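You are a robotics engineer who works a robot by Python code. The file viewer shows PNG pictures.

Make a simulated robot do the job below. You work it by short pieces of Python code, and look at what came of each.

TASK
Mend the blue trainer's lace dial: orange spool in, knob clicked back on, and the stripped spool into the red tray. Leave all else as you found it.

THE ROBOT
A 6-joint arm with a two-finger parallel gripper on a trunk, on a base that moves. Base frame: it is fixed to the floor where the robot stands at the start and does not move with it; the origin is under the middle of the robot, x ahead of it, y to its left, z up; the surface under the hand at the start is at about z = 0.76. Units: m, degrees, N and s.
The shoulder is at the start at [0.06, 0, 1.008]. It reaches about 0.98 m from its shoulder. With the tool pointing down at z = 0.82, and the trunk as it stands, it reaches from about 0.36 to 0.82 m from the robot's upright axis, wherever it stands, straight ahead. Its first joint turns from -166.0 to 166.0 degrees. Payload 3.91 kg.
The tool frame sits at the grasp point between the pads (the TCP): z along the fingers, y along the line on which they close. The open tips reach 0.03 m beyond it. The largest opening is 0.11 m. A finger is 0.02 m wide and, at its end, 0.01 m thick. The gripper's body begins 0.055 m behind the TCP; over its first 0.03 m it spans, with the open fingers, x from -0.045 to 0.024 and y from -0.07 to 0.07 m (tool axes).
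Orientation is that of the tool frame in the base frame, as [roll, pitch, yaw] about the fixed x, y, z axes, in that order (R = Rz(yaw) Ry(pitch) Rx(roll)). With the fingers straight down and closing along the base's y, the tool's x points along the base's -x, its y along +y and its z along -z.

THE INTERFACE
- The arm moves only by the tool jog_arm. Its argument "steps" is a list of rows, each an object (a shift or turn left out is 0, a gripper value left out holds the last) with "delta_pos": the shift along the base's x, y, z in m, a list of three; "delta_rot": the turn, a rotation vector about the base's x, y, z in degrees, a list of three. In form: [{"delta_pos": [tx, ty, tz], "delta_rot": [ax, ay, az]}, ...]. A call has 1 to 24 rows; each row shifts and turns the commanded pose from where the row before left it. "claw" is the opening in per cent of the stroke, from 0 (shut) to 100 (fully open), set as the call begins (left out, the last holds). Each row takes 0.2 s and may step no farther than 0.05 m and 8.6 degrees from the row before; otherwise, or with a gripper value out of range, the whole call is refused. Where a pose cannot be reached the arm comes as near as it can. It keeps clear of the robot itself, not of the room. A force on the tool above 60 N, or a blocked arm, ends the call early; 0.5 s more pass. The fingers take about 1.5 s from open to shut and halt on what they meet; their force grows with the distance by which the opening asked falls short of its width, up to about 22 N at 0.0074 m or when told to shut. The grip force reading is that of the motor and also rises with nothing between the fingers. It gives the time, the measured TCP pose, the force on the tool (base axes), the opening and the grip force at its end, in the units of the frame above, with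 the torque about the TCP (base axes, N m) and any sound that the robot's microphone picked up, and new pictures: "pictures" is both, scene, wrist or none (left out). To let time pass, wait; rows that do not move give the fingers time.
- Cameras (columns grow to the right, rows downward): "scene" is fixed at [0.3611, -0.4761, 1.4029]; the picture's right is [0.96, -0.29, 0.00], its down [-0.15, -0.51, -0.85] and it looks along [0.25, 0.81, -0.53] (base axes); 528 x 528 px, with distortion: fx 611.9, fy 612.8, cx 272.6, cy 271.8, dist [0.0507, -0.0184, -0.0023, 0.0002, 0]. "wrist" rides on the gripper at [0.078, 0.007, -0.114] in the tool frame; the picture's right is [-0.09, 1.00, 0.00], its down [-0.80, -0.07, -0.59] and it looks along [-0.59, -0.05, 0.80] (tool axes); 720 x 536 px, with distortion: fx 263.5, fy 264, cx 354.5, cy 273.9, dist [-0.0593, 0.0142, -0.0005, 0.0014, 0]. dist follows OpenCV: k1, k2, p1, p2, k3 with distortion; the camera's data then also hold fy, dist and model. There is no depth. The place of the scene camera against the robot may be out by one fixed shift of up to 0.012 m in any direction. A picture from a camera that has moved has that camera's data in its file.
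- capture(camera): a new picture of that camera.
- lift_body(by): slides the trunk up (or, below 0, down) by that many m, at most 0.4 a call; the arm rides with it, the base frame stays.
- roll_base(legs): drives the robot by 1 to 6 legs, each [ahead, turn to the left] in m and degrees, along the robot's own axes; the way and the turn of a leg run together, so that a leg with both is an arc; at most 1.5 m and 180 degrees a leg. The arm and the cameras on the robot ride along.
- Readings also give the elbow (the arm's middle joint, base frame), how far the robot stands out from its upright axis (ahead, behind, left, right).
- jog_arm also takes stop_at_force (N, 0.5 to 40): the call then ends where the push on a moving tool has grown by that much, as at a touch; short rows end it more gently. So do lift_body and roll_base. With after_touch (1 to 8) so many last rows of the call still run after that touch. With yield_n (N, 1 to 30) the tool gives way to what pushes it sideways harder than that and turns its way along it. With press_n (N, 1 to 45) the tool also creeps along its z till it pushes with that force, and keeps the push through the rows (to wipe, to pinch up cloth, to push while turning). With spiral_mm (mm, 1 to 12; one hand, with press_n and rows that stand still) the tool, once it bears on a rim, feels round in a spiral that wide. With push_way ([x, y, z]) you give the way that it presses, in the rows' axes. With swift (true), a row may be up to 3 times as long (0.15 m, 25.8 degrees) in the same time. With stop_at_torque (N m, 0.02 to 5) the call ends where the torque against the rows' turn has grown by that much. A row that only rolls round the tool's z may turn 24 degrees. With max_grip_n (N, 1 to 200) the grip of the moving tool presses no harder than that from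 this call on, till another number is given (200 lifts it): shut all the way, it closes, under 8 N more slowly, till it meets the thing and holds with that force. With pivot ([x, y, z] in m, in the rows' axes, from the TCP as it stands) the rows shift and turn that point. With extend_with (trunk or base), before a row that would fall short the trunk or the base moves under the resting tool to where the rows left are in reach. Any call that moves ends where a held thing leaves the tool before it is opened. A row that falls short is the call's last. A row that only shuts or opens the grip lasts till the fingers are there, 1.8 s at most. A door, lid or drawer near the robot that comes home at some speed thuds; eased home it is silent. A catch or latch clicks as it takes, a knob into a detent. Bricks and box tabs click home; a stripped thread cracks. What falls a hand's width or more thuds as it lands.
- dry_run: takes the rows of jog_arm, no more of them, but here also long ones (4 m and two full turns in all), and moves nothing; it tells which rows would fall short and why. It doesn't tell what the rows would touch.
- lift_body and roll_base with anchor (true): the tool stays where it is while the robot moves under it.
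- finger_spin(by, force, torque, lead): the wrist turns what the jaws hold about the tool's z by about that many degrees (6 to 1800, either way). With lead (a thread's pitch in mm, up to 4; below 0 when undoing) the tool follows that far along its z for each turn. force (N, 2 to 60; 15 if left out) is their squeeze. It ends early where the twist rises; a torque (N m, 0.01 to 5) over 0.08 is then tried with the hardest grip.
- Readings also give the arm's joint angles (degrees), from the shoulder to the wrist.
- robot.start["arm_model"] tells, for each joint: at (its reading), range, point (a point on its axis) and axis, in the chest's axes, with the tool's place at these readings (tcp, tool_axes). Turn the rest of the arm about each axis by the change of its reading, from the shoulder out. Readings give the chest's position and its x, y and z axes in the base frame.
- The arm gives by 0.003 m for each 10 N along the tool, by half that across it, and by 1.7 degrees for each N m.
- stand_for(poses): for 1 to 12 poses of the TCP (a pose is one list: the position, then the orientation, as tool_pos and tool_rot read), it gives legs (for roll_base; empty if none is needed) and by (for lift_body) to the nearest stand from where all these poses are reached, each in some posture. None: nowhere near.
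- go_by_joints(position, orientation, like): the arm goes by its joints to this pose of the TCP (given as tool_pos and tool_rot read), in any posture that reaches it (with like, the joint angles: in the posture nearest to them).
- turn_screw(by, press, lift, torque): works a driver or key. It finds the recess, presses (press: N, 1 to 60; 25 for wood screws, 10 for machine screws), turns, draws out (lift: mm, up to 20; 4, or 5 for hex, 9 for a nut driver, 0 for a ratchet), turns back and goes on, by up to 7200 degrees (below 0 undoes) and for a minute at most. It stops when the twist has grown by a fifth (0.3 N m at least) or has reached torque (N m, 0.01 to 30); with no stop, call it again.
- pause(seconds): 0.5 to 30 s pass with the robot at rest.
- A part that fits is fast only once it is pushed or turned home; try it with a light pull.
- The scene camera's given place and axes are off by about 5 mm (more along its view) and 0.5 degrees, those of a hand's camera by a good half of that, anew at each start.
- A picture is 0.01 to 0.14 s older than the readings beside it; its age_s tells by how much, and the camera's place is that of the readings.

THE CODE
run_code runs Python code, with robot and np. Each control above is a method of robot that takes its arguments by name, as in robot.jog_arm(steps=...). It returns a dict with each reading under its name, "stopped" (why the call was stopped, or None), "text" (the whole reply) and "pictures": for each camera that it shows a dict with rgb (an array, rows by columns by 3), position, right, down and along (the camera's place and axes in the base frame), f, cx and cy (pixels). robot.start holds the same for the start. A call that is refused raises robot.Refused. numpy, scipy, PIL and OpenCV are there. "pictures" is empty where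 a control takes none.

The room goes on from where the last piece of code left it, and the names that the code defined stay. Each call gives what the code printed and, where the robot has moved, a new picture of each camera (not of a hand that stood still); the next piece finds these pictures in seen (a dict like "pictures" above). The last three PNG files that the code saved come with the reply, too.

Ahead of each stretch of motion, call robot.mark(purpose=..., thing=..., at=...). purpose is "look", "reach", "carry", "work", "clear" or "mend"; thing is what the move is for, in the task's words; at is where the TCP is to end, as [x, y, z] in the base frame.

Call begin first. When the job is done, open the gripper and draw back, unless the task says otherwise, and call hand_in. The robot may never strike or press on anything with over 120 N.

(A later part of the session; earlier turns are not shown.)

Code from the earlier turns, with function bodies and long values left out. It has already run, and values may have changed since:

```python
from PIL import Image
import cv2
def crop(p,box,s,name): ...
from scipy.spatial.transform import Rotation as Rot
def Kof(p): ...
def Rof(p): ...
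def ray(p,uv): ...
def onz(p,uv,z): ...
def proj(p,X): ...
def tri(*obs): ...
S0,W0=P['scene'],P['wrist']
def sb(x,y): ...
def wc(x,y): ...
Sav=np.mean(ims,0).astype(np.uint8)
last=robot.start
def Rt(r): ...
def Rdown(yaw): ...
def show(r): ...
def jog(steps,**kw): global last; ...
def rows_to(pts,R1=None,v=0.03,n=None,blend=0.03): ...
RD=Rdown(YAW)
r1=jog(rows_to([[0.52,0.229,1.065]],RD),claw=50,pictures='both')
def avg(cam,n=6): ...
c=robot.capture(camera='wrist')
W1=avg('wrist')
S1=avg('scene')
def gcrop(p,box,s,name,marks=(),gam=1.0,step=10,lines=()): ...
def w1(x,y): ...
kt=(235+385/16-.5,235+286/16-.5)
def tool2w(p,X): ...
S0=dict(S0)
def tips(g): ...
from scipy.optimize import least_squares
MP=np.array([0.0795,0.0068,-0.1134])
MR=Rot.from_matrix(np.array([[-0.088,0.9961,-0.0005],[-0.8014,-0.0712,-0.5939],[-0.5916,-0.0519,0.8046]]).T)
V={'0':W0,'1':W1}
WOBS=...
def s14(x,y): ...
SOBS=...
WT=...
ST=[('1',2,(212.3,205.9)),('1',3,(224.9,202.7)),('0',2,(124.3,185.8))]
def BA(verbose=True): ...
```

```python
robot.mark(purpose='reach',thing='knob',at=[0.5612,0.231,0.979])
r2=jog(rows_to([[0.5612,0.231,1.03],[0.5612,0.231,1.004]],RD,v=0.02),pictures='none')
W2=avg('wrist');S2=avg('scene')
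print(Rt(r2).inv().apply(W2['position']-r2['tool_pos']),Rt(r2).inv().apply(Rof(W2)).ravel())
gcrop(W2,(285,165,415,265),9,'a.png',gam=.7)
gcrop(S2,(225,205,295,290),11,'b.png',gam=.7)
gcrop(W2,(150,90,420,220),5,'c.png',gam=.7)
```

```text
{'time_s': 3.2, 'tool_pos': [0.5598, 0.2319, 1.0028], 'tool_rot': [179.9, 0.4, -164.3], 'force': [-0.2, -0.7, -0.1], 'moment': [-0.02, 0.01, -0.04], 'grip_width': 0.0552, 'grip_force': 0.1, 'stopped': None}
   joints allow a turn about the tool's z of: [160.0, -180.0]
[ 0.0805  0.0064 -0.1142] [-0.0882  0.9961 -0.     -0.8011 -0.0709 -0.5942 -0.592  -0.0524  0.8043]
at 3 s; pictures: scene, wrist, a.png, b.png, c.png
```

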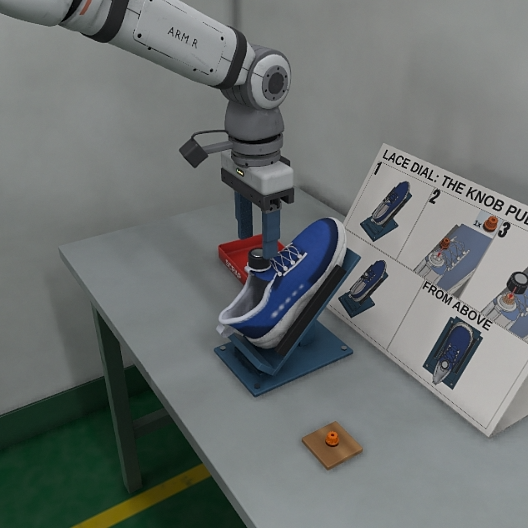

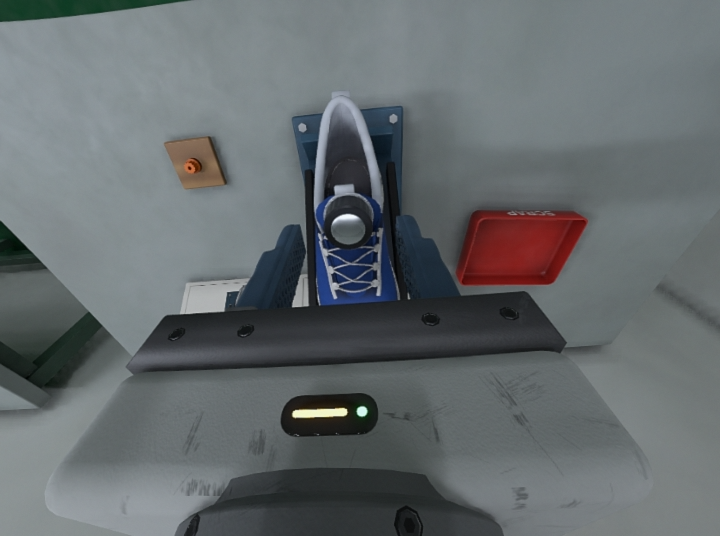

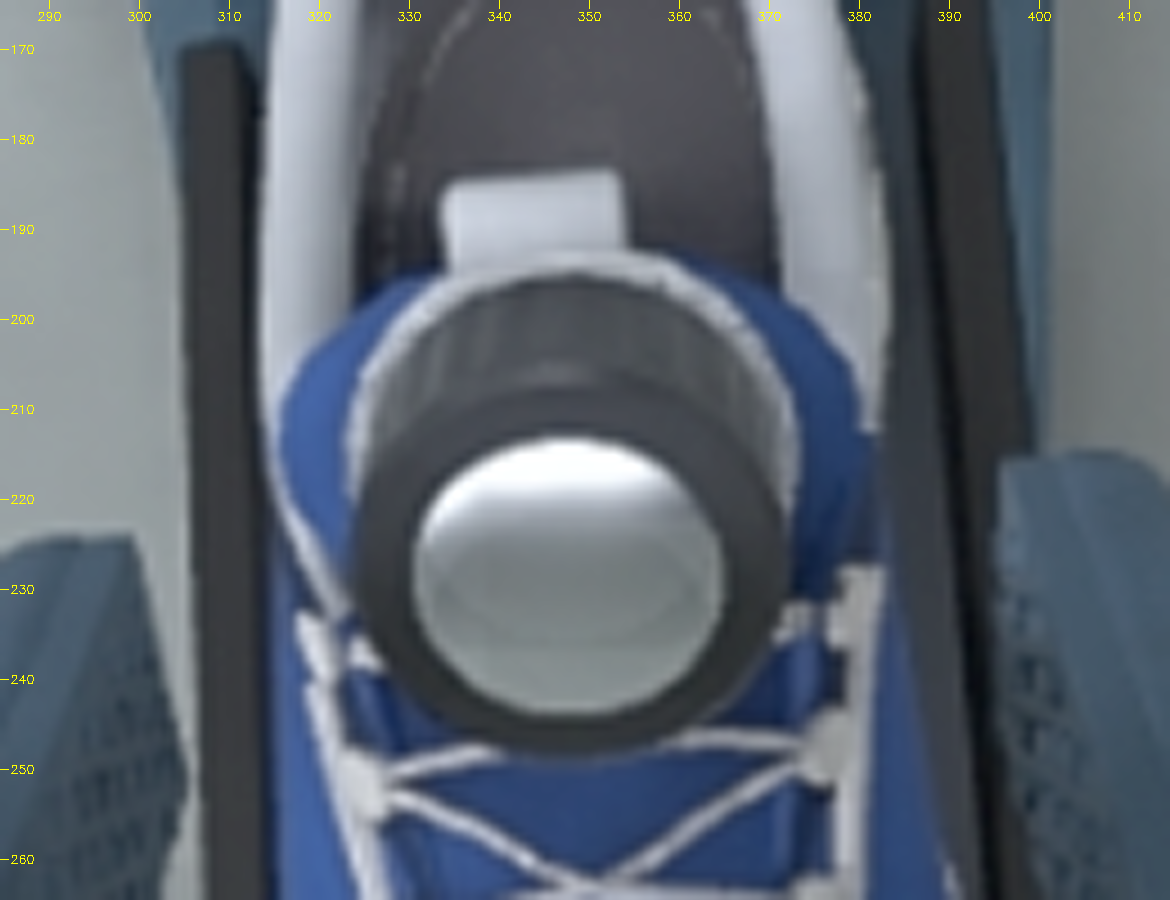

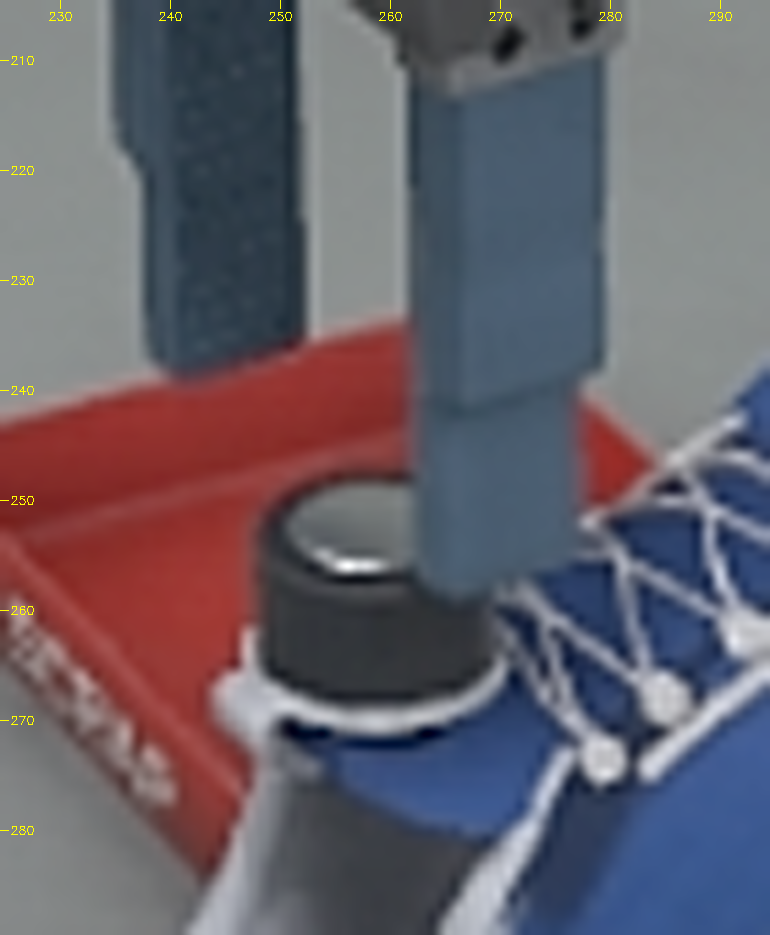

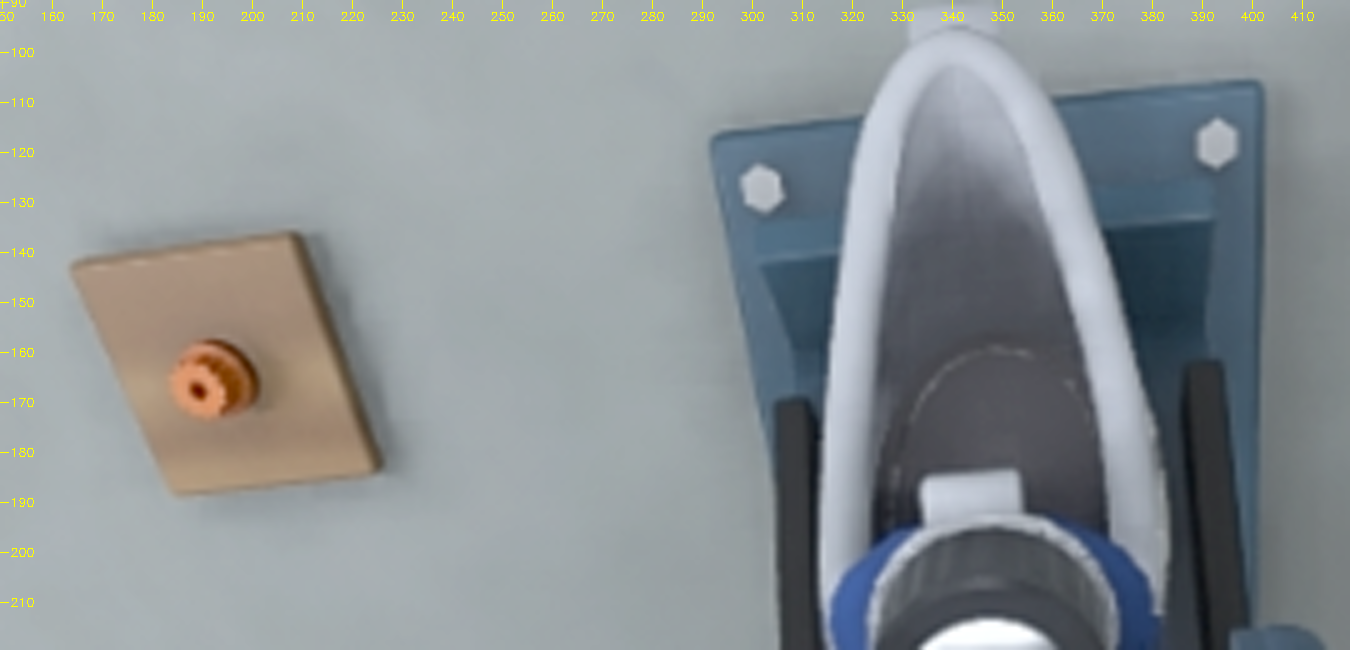

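```python
V['2']=W2
def g5(x,y,b,s): return (b[0]+(x+.5)/s-.5,b[1]+(y+.5)/s-.5)
b=(150,90)
WOBS+=[('2','boltL',g5(1216,143,b,5)),('2','boltR',g5(762,188,b,5)),('2','sp',g5(198,390,b,5)),('2','b1',g5(70,266,b,5)),('2','b2',g5(294,234,b,5)),('2','b3',g5(375,472,b,5)),('2','b4',g5(174,496,b,5)),('2','knob',g5(568,575,(285,165),9))]
ST+=[('2',2,(240.5,239.2)),('2',3,(252.8,235.8))]
SC,CAM,TOOL,TC,X=BA(); print(TOOL['2'][1],TOOL['2'][0].as_euler('xyz',degrees=True))
from scipy.ndimage import map_coordinates,gaussian_filter
def circ(c,n,r,ang):
    n=np.array(n,float)/np.linalg.norm(n); a=np.array([1.,0,0]);a=a-n*(a@n);a/=np.linalg.norm(a);b=np.cross(n,a); t=np.radians(ang)
    return c+r*(np.outer(np.cos(t),a)+np.outer(np.sin(t),b))
def edges(cam,c,n,r,ang,sign,w=2.0,chan=None):
    g=cam['rgb'].astype(float); g=g.mean(2) if chan is None else g@np.array(chan)
    uv=proj(cam,circ(c,n,r,ang)); tg=proj(cam,circ(c,n,r,np.array(ang)+1))-uv; nn=np.c_[tg[:,1],-tg[:,0]]; nn/=np.linalg.norm(nn,axis=1)[:,None]
    nn*=np.sign(((uv-proj(cam,c))*nn).sum(1))[:,None]
    ts=np.arange(-w,w+.01,.05); out=[]
    for p,d in zip(uv,nn):
        q=p+np.outer(ts,d); v=map_coordinates(g,[q[:,1],q[:,0]],order=3); out.append(q[np.argmax(sign*np.gradient(v))])
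    return np.array(out)
def cres(cam,uv,c,n,r):
    L=proj(cam,circ(c,n,r,np.arange(0,360,2.))); return np.array([cv2.pointPolygonTest((L-L[0]).astype(np.float32),tuple(map(float,p-L[0])),True) for p in uv])
K=X['knob'];up=np.array([0,0,1.]);A=np.arange(0,361,10)
for nm,cam,box,s in(('a.png',CAM['2'],(310,180,390,260),12),('b.png',SC,(235,235,285,285),18)):
    gcrop(cam,box,s,nm,gam=.7,lines=[proj(cam,circ(K,up,.0108,A)),proj(cam,circ(K-up*.018,up,.0155,A))])
```

```text
cost 29.115405225893422 dof 82 max 1.4301393564791314 101
[-0.0039  0.0026  0.0007 -0.0042 -0.0025 -0.0008 -0.0029 -0.0129  0.0009
 -0.0051  0.0036 -0.0062  0.0021 -0.0003 -0.    ]
[0.0008 0.0006 0.0013 0.0034 0.003  0.0026 0.0035 0.0044 0.0045 0.0057
 0.0034 0.0037 0.0007 0.0002 0.0007]
b1 [0.584  0.001  0.7673] [0.0013 0.0014 0.0021]
b2 [0.5682 0.0571 0.7667] [0.0012 0.0012 0.002 ]
b3 [0.6241 0.0723 0.7681] [0.0013 0.0012 0.0021]
b4 [0.6403 0.0165 0.7671] [0.0014 0.0014 0.0022]
boltL [0.5101 0.272  0.7714] [0.001 0.001 0.002]
boltR [0.5382 0.1702 0.7716] [0.001  0.001  0.0019]
cL [0.4965 0.2798 0.7649] [0.001  0.0011 0.0021]
cR [0.5307 0.1571 0.7675] [0.001  0.001  0.0019]
knob [0.5611 0.231  0.963 ] [0.0006 0.0004 0.0011]
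sp [0.6042 0.0367 0.7833] [0.0012 0.0013 0.002 ]
[0.5594 0.2316 1.0034] [ 179.9057    0.4169 -164.3478]
at 3 s; pictures: a.png, b.png
```

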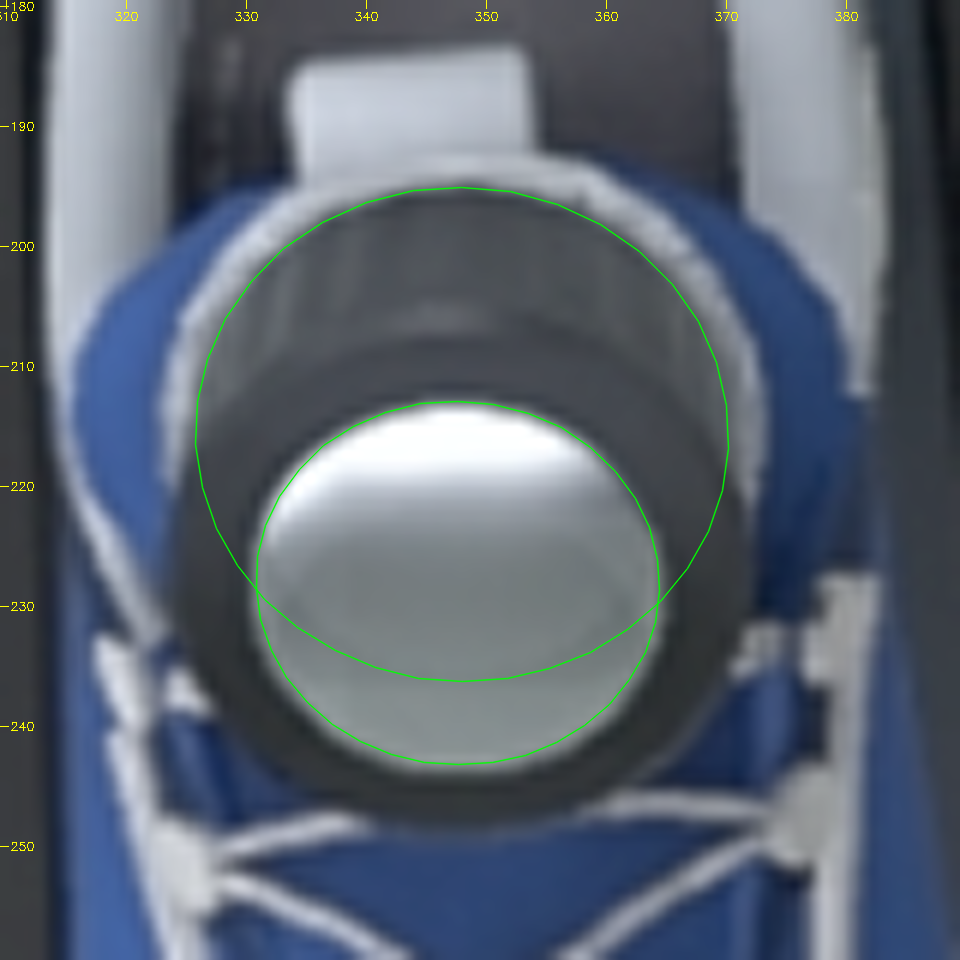

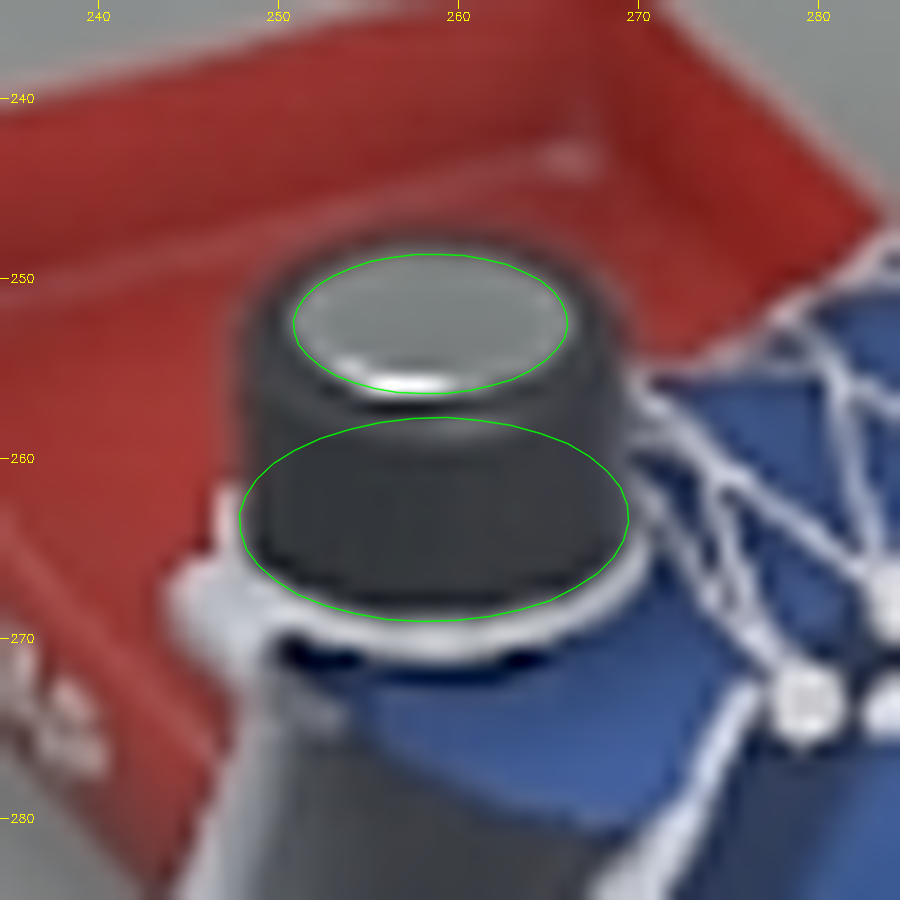

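```python
robot.mark(purpose='reach',thing='knob',at=[0.5611,0.231,0.979])
r3=jog(rows_to([[0.5612,0.2312,0.9785]],RD,n=4),claw=38,stop_at_force=6,pictures='none')
def best(p):
    Rc=Rot.from_matrix(Rof(p).T)*MR.inv(); Rr=Rot.from_euler('xyz',p['tr'],degrees=True)
    R=Rot.from_rotvec(.65*(Rc*Rr.inv()).as_rotvec())*Rr
    t=.5*(p['tp']+p['position']-R.apply(MP)); return R,t
def wcam(p):
    R,t=best(p); c=dict(p); c['position']=t+R.apply(TC['position']); c['right'],c['down'],c['along']=R.apply(Rof(TC)); return c
def tcam(p):
    c=dict(TC); c['rgb']=p['rgb']; return c
def scam(p):
    c=dict(SC); c['rgb']=p['rgb']; return c
def look():
    w=avg('wrist');s=avg('scene');R,t=best(w); print('best',t,R.as_euler('xyz',degrees=True),'cam-only',w['position']-R.apply(MP)); return w,s
W3,S3=look(); cam=wcam(W3)
gcrop(cam,(295,185,405,275),10,'a.png',gam=.7,lines=[proj(cam,circ(K,up,.0108,A)),proj(cam,circ(K-up*.018,up,.0155,A))],marks=proj(TC,[[0,0,best(W3)[1][2]-K[2]]]))
gcrop(S3,(225,215,295,295),11,'b.png',gam=.7)
```

```text
{'time_s': 4.8, 'tool_pos': [0.5628, 0.2317, 0.979], 'tool_rot': [-179.9, -0.3, -164.4], 'force': [0.9, -0.5, 0.1], 'moment': [0.01, 0.02, 0.02], 'grip_width': 0.0416, 'grip_force': 0.2, 'stopped': None}
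   joints allow a turn about the tool's z of: [160.0, -180.0]
best [0.5631 0.231  0.9795] [-179.9218   -0.2612 -164.3492] cam-only [0.5633 0.2302 0.98  ]
at 5 s; pictures: scene, wrist, a.png, b.png
```

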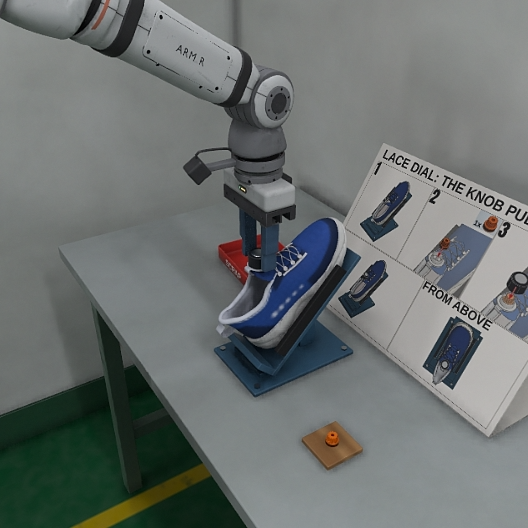

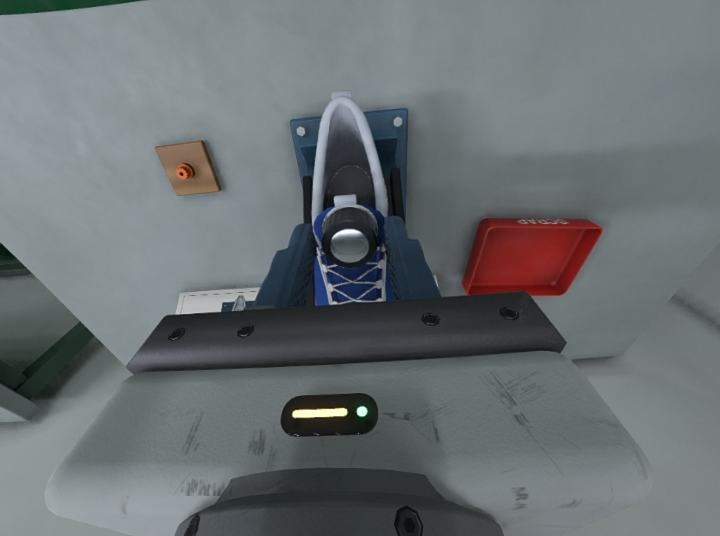

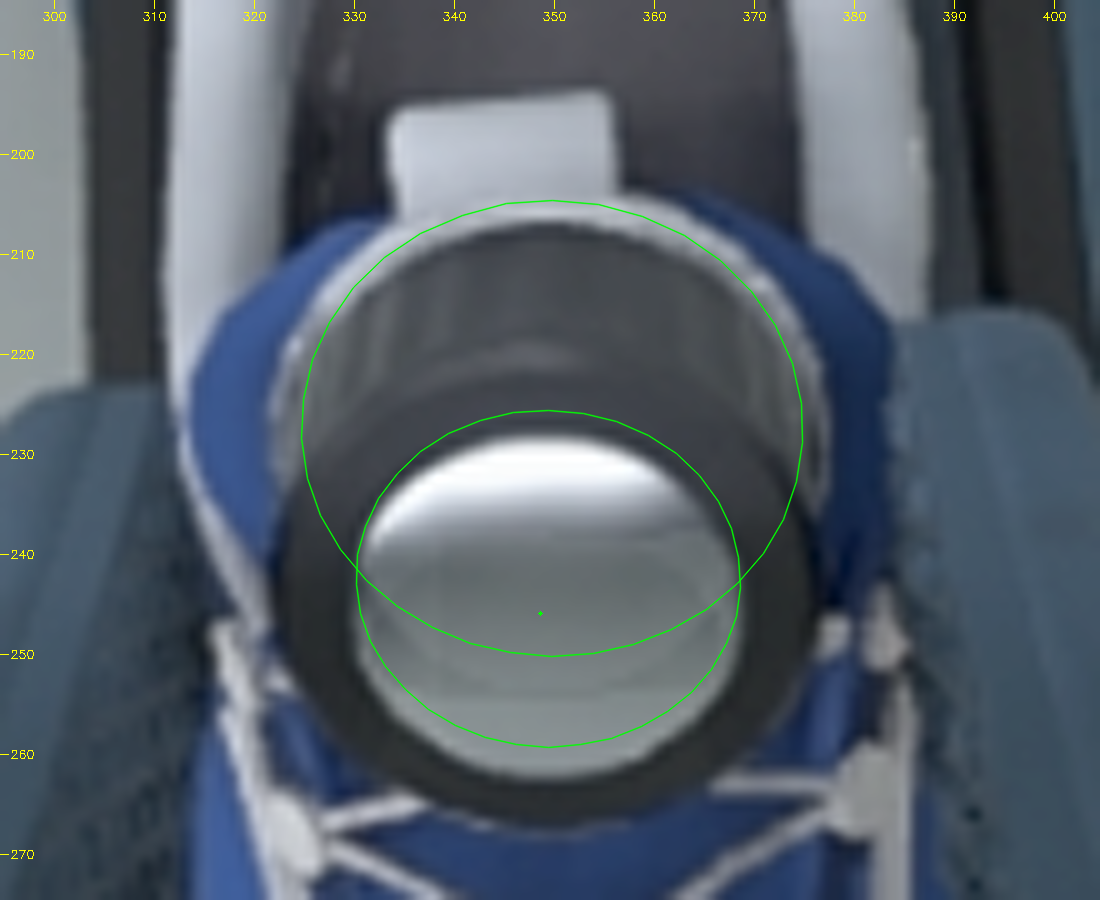

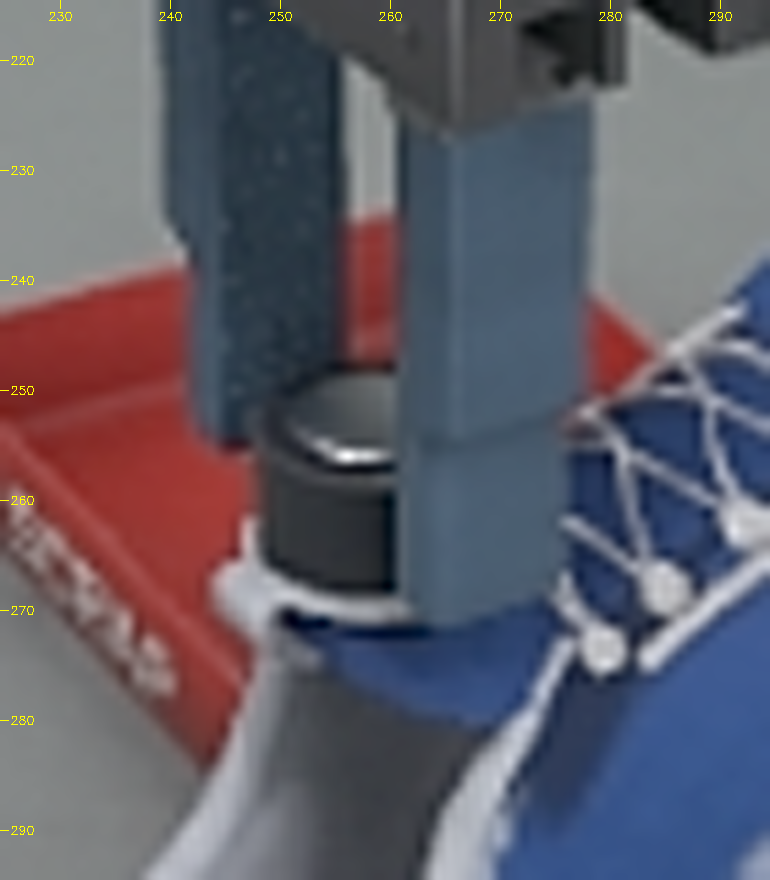

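```python
robot.mark(purpose='work',thing='knob',at=[0.5611,0.231,0.979])
r4=jog([{}],claw=0,pictures='none')
W4,S4=look()
gcrop(W4,(295,185,405,275),10,'a.png',gam=.7,marks=proj(TC,[[0,0,.0165]]))
gcrop(S4,(225,215,295,295),11,'b.png',gam=.7)
```

```text
{'time_s': 5.5, 'tool_pos': [0.563, 0.2321, 0.9788], 'tool_rot': [-179.9, -0.3, -164.4], 'force': [-0.2, 0.8, 0.7], 'moment': [0.04, 0.0, -0.01], 'grip_width': 0.0312, 'grip_force': 21.9, 'stopped': None}
   mean force: [-0.04, 0.5, -0.09]
   joints allow a turn about the tool's z of: [160.0, -180.0]
best [0.5633 0.2313 0.9793] [-179.9289   -0.2638 -164.3518] cam-only [0.5635 0.2305 0.9798]
at 6 s; pictures: scene, wrist, a.png, b.png
```

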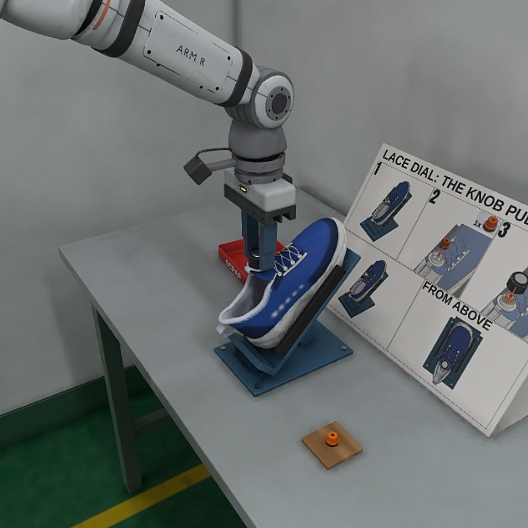

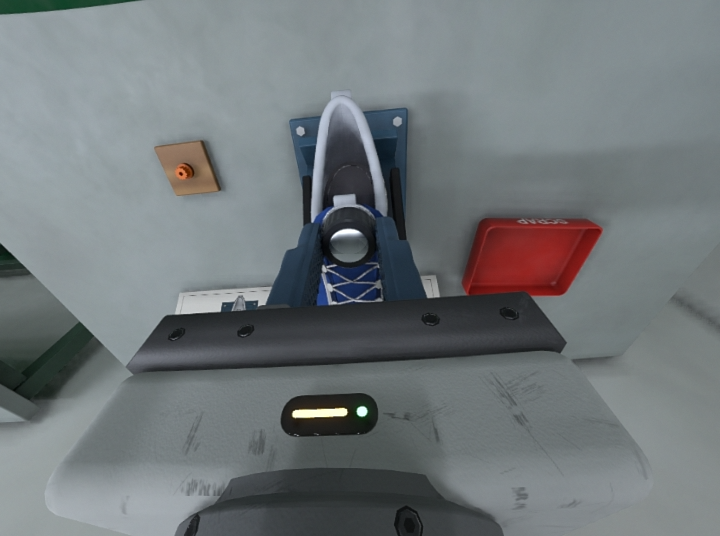

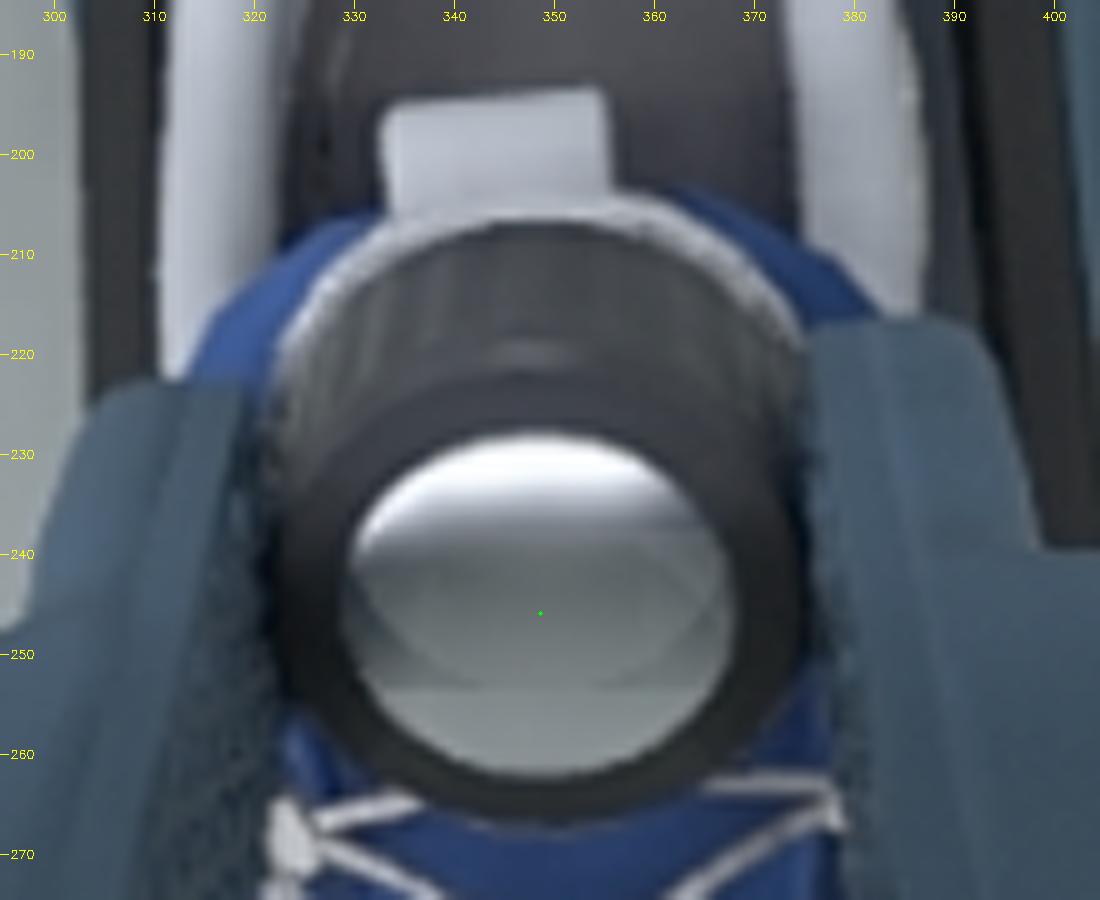

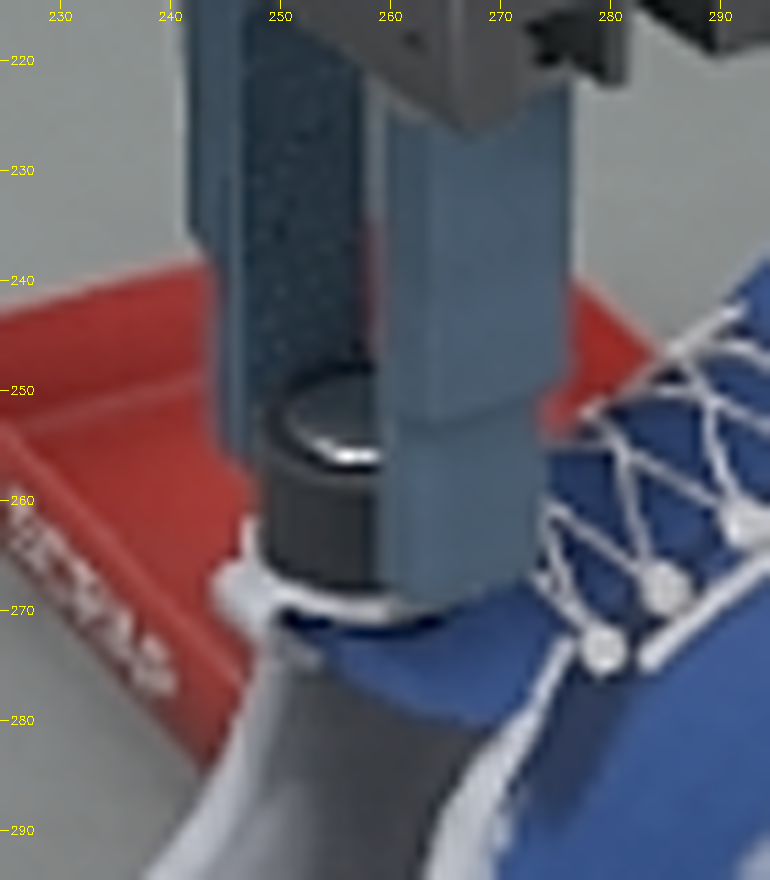

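```python
robot.mark(purpose='work',thing='knob',at=[0.5611,0.231,1.014])
r5=jog([{'delta_pos':[0,0,d]} for d in [.002,.003,.003,.003,.004,.005,.005,.005,.005]],stop_at_force=28,pictures='none')
W5,S5=look()
gcrop(W5,(295,165,405,275),9,'a.png',gam=.7,marks=proj(TC,[[0,0,.0165]]))
gcrop(S5,(230,215,290,285),14,'b.png',gam=.7)
```

```text
{'time_s': 7.7, 'tool_pos': [0.561, 0.2316, 1.0152], 'tool_rot': [-179.9, -0.3, -164.4], 'force': [1.4, 0.6, -0.3], 'moment': [0.03, -0.01, -0.01], 'grip_width': 0.0312, 'grip_force': 22.0, 'stopped': None}
   joints allow a turn about the tool's z of: [160.0, -180.0]
   heard: pop
best [0.5609 0.2311 1.0158] [-179.8687   -0.2814 -164.3643] cam-only [0.5607 0.2307 1.0164]
at 8 s; pictures: scene, wrist, a.png, b.png
```

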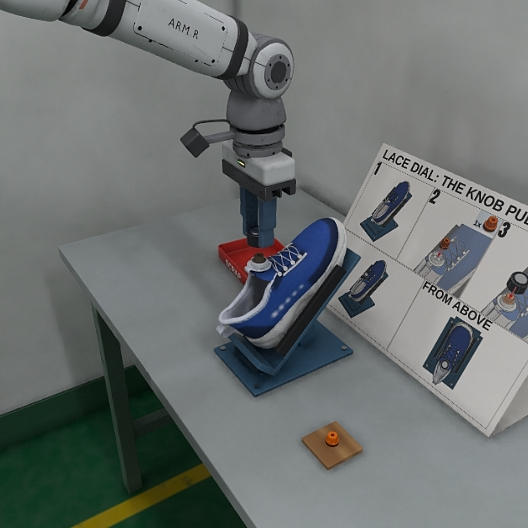

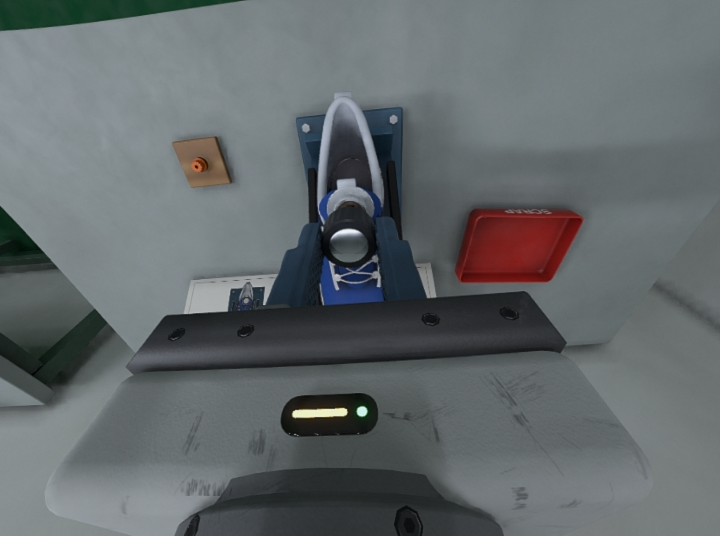

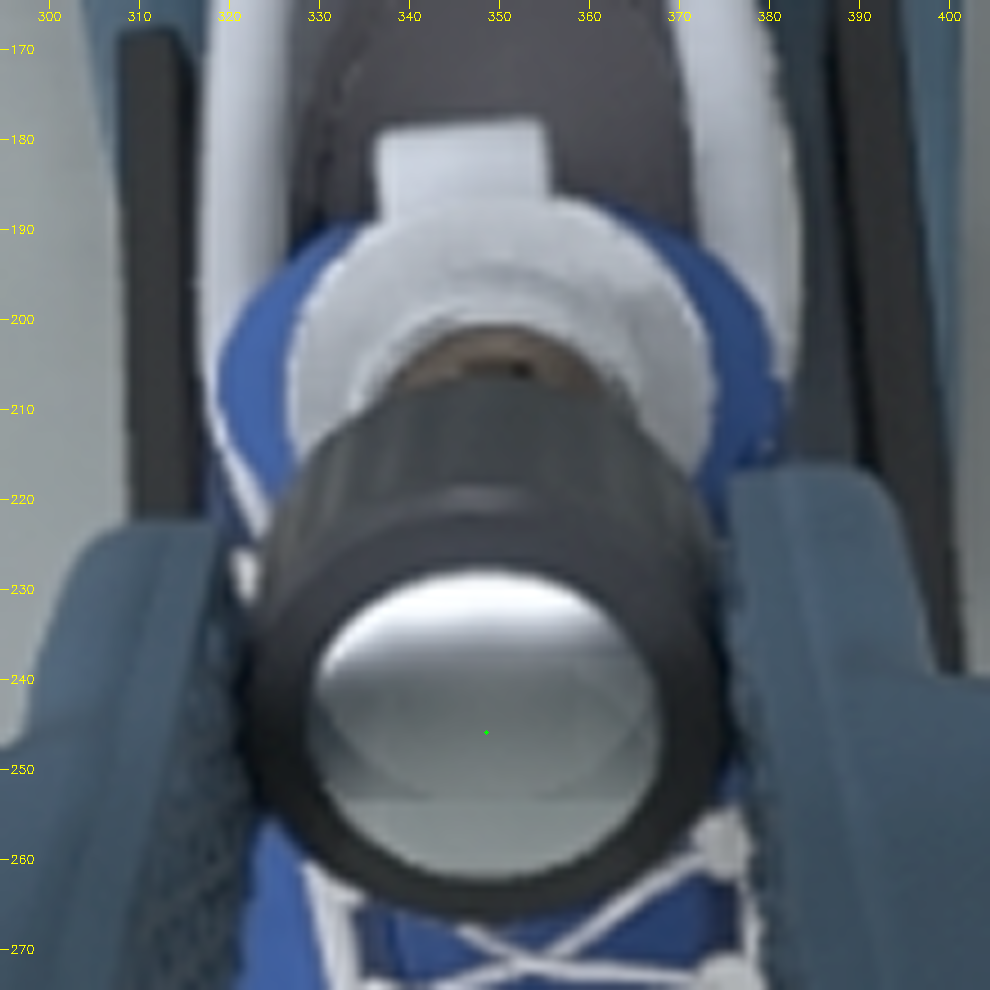

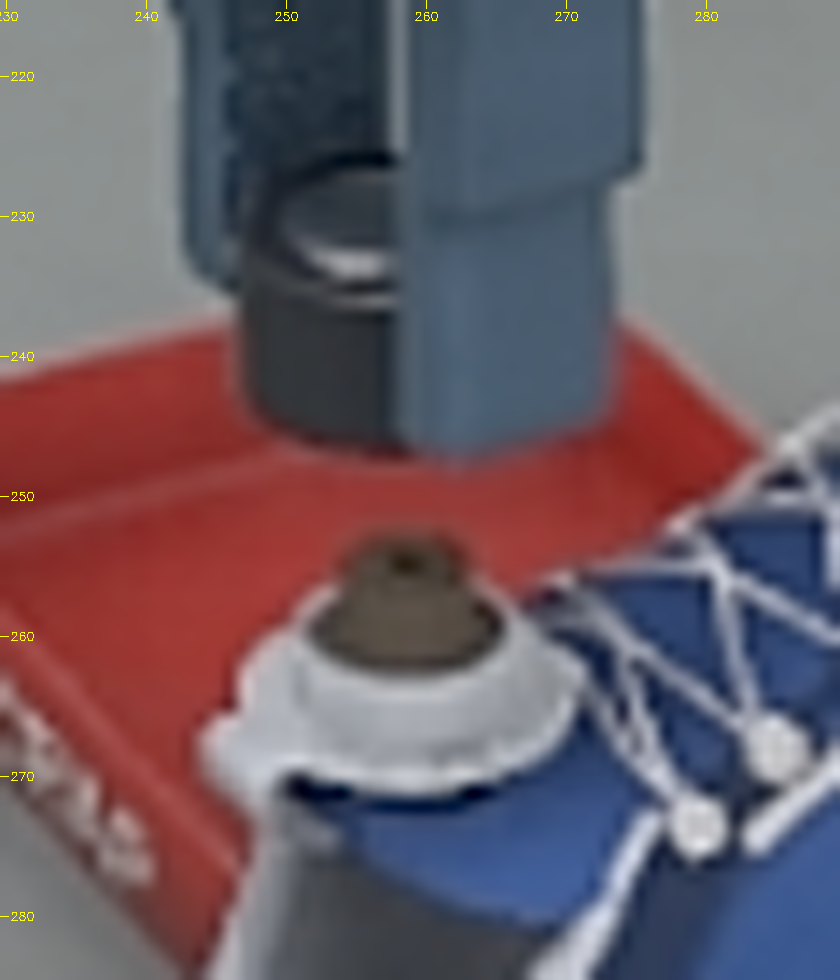

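```python
PK=np.array([0.521,0.048,0.795])
robot.mark(purpose='carry',thing='knob',at=PK.tolist())
rows=rows_to([[PK[0],PK[1],1.015],[PK[0],PK[1],0.808]],None,v=0.04,blend=0.07)
d=robot.dry_run(steps=rows); print(d['text'])
r6=jog(rows,pictures='none')
W6,S6=look()
r7=jog([{'delta_pos':[0,0,-d]} for d in [.003,.003,.002]+[.0012]*10],stop_at_force=2.5,pictures='none')
W7,S7=look()
gcrop(W7,(295,185,405,275),9,'a.png',gam=.7,marks=proj(TC,[[0,0,.0165]]))
gcrop(S7,(240,405,320,485),11,'b.png',gam=.7)
```

```text
every row is in reach
{'time_s': 10.5, 'tool_pos': [0.5226, 0.0463, 0.8074], 'tool_rot': [-179.9, -0.3, -164.3], 'force': [0.9, -0.1, 0.1], 'moment': [0.0, 0.0, -0.01], 'grip_width': 0.0312, 'grip_force': 21.6, 'stopped': None}
   joints allow a turn about the tool's z of: [180.0, -160.0]
best [0.5222 0.0459 0.8076] [-179.9039   -0.2587 -164.3321] cam-only [0.5217 0.0454 0.8078]
{'time_s': 13.2, 'tool_pos': [0.5225, 0.0469, 0.7935], 'tool_rot': [-179.9, -0.3, -164.3], 'force': [0.8, 0.2, 1.9], 'moment': [0.02, -0.01, -0.02], 'grip_width': 0.0312, 'grip_force': 22.3, 'stopped': "stopped in row 11: the force on the tool changed by as much as was asked; the commanded pose now lies on the row's line, as far along as the tool got"}
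   joints allow a turn about the tool's z of: [180.0, -160.0]
   stopped in row 11: the force on the tool changed by as much as was asked; the commanded pose now lies on the row's line, as far along as the tool got
best [0.5224 0.047  0.7935] [-179.9178   -0.2589 -164.3364] cam-only [0.5223 0.0471 0.7935]
at 13 s; pictures: scene, wrist, a.png, b.png
```

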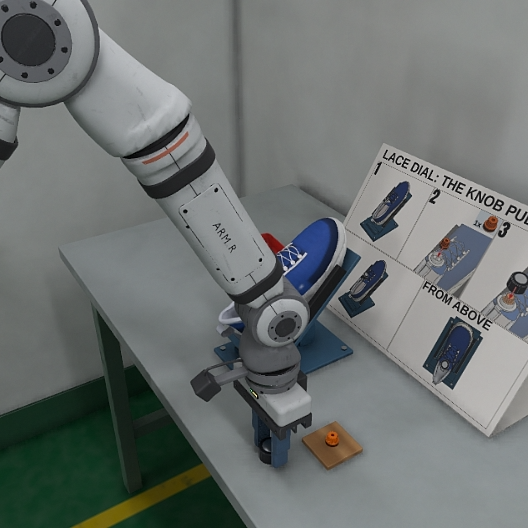

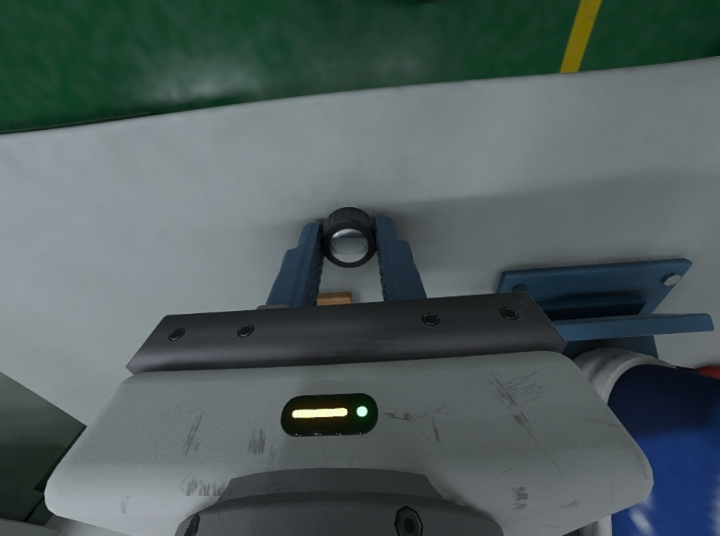

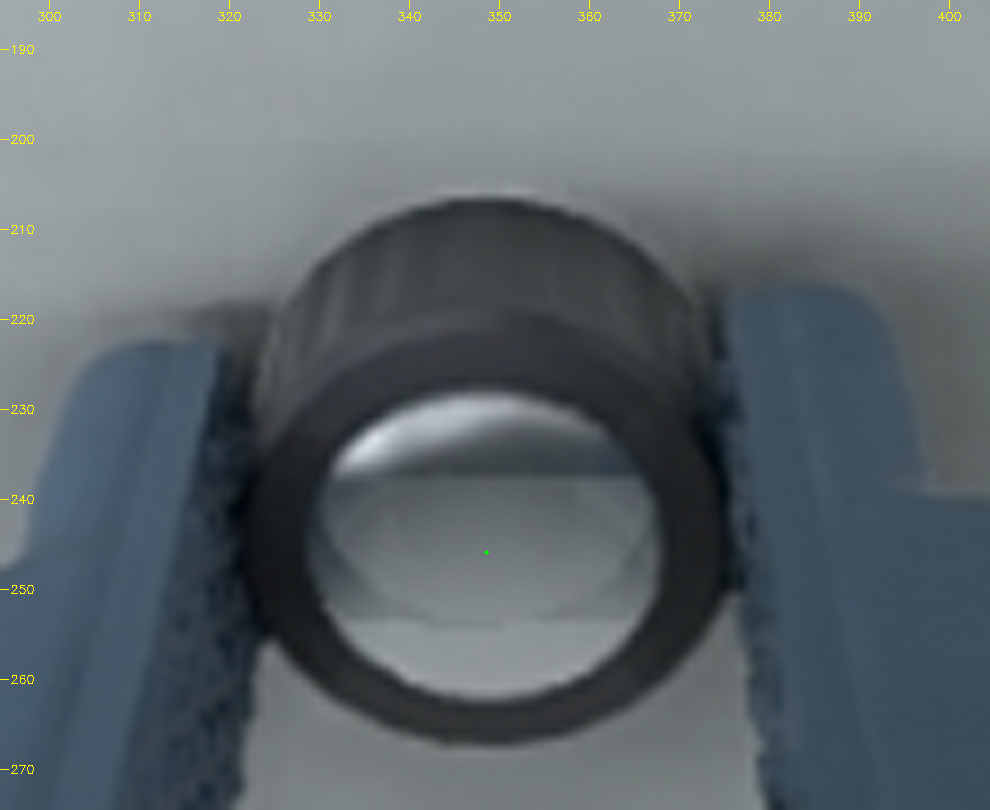

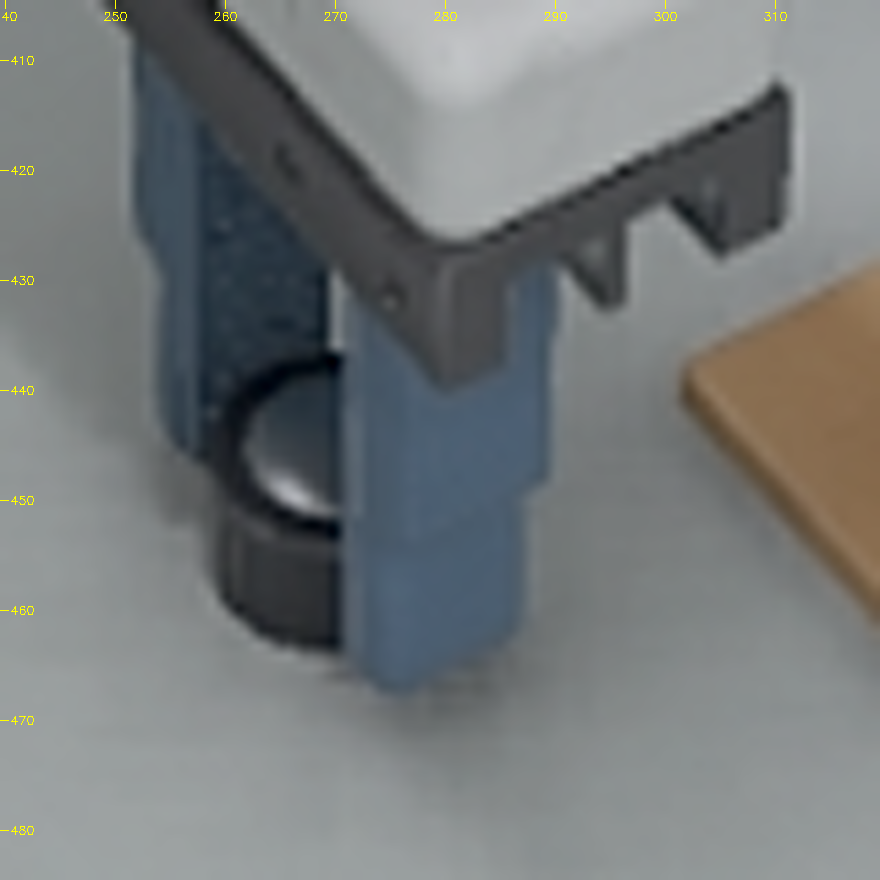

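```python
CMD=np.array([0.5216,0.0471,0.7932]); CMD_KNOB_TABLE=CMD.copy()
def go(pts,v=0.04,n=None,blend=0.05,pre=0,post=0,**kw):
    global CMD,last
    keep=last; last=dict(last); last['tool_pos']=CMD.tolist()
    rows=rows_to(pts,None,v=v,n=n,blend=blend); last=keep
    r=jog([{}]*pre+rows+[{}]*post,pictures='none',**kw)
    tgt=np.array(pts[-1],float)
    if r['stopped']:
        d=tgt-CMD; d/=np.linalg.norm(d); CMD=CMD+d*((np.array(r['tool_pos'])-CMD)@d)
    else: CMD=tgt
    return r
robot.mark(purpose='clear',thing='knob',at=CMD.tolist())
r8=jog([{}],claw=39,pictures='none')
W8,S8=look()
robot.mark(purpose='reach',thing='stripped spool',at=[0.5614,0.231,0.983])
r9=go([[CMD[0],CMD[1],1.02],[0.5614,0.231,1.02],[0.5614,0.231,0.997]],v=0.04,blend=0.07)
W9,S9=look()
gcrop(W9,(310,175,390,255),13,'a.png',gam=.7,marks=proj(TC,[[0,0,.038]]))
gcrop(S9,(230,225,290,285),14,'b.png',gam=.7)
gcrop(S9,(240,405,370,485),8,'c.png',gam=.7)
```

```text
{'time_s': 14.0, 'tool_pos': [0.5227, 0.047, 0.7933], 'tool_rot': [-179.9, -0.3, -164.3], 'force': [1.0, -0.3, 0.6], 'moment': [-0.02, 0.02, 0.04], 'grip_width': 0.043, 'grip_force': 0.1, 'stopped': None}
   mean force: [-0.32, 0.08, 0.27]
   joints allow a turn about the tool's z of: [180.0, -160.0]
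best [0.5226 0.0471 0.7933] [-179.919    -0.2708 -164.3331] cam-only [0.5224 0.0472 0.7932]
{'time_s': 17.3, 'tool_pos': [0.5603, 0.2316, 0.9982], 'tool_rot': [-179.9, -0.3, -164.4], 'force': [0.3, 0.0, 0.4], 'moment': [0.03, 0.0, 0.0], 'grip_width': 0.043, 'grip_force': 0.2, 'stopped': None}
   joints allow a turn about the tool's z of: [160.0, -180.0]
best [0.5607 0.23   0.9981] [-179.8006   -0.2925 -164.3859] cam-only [0.5611 0.2283 0.998 ]
at 17 s; pictures: scene, wrist, a.png, b.png, c.png
```

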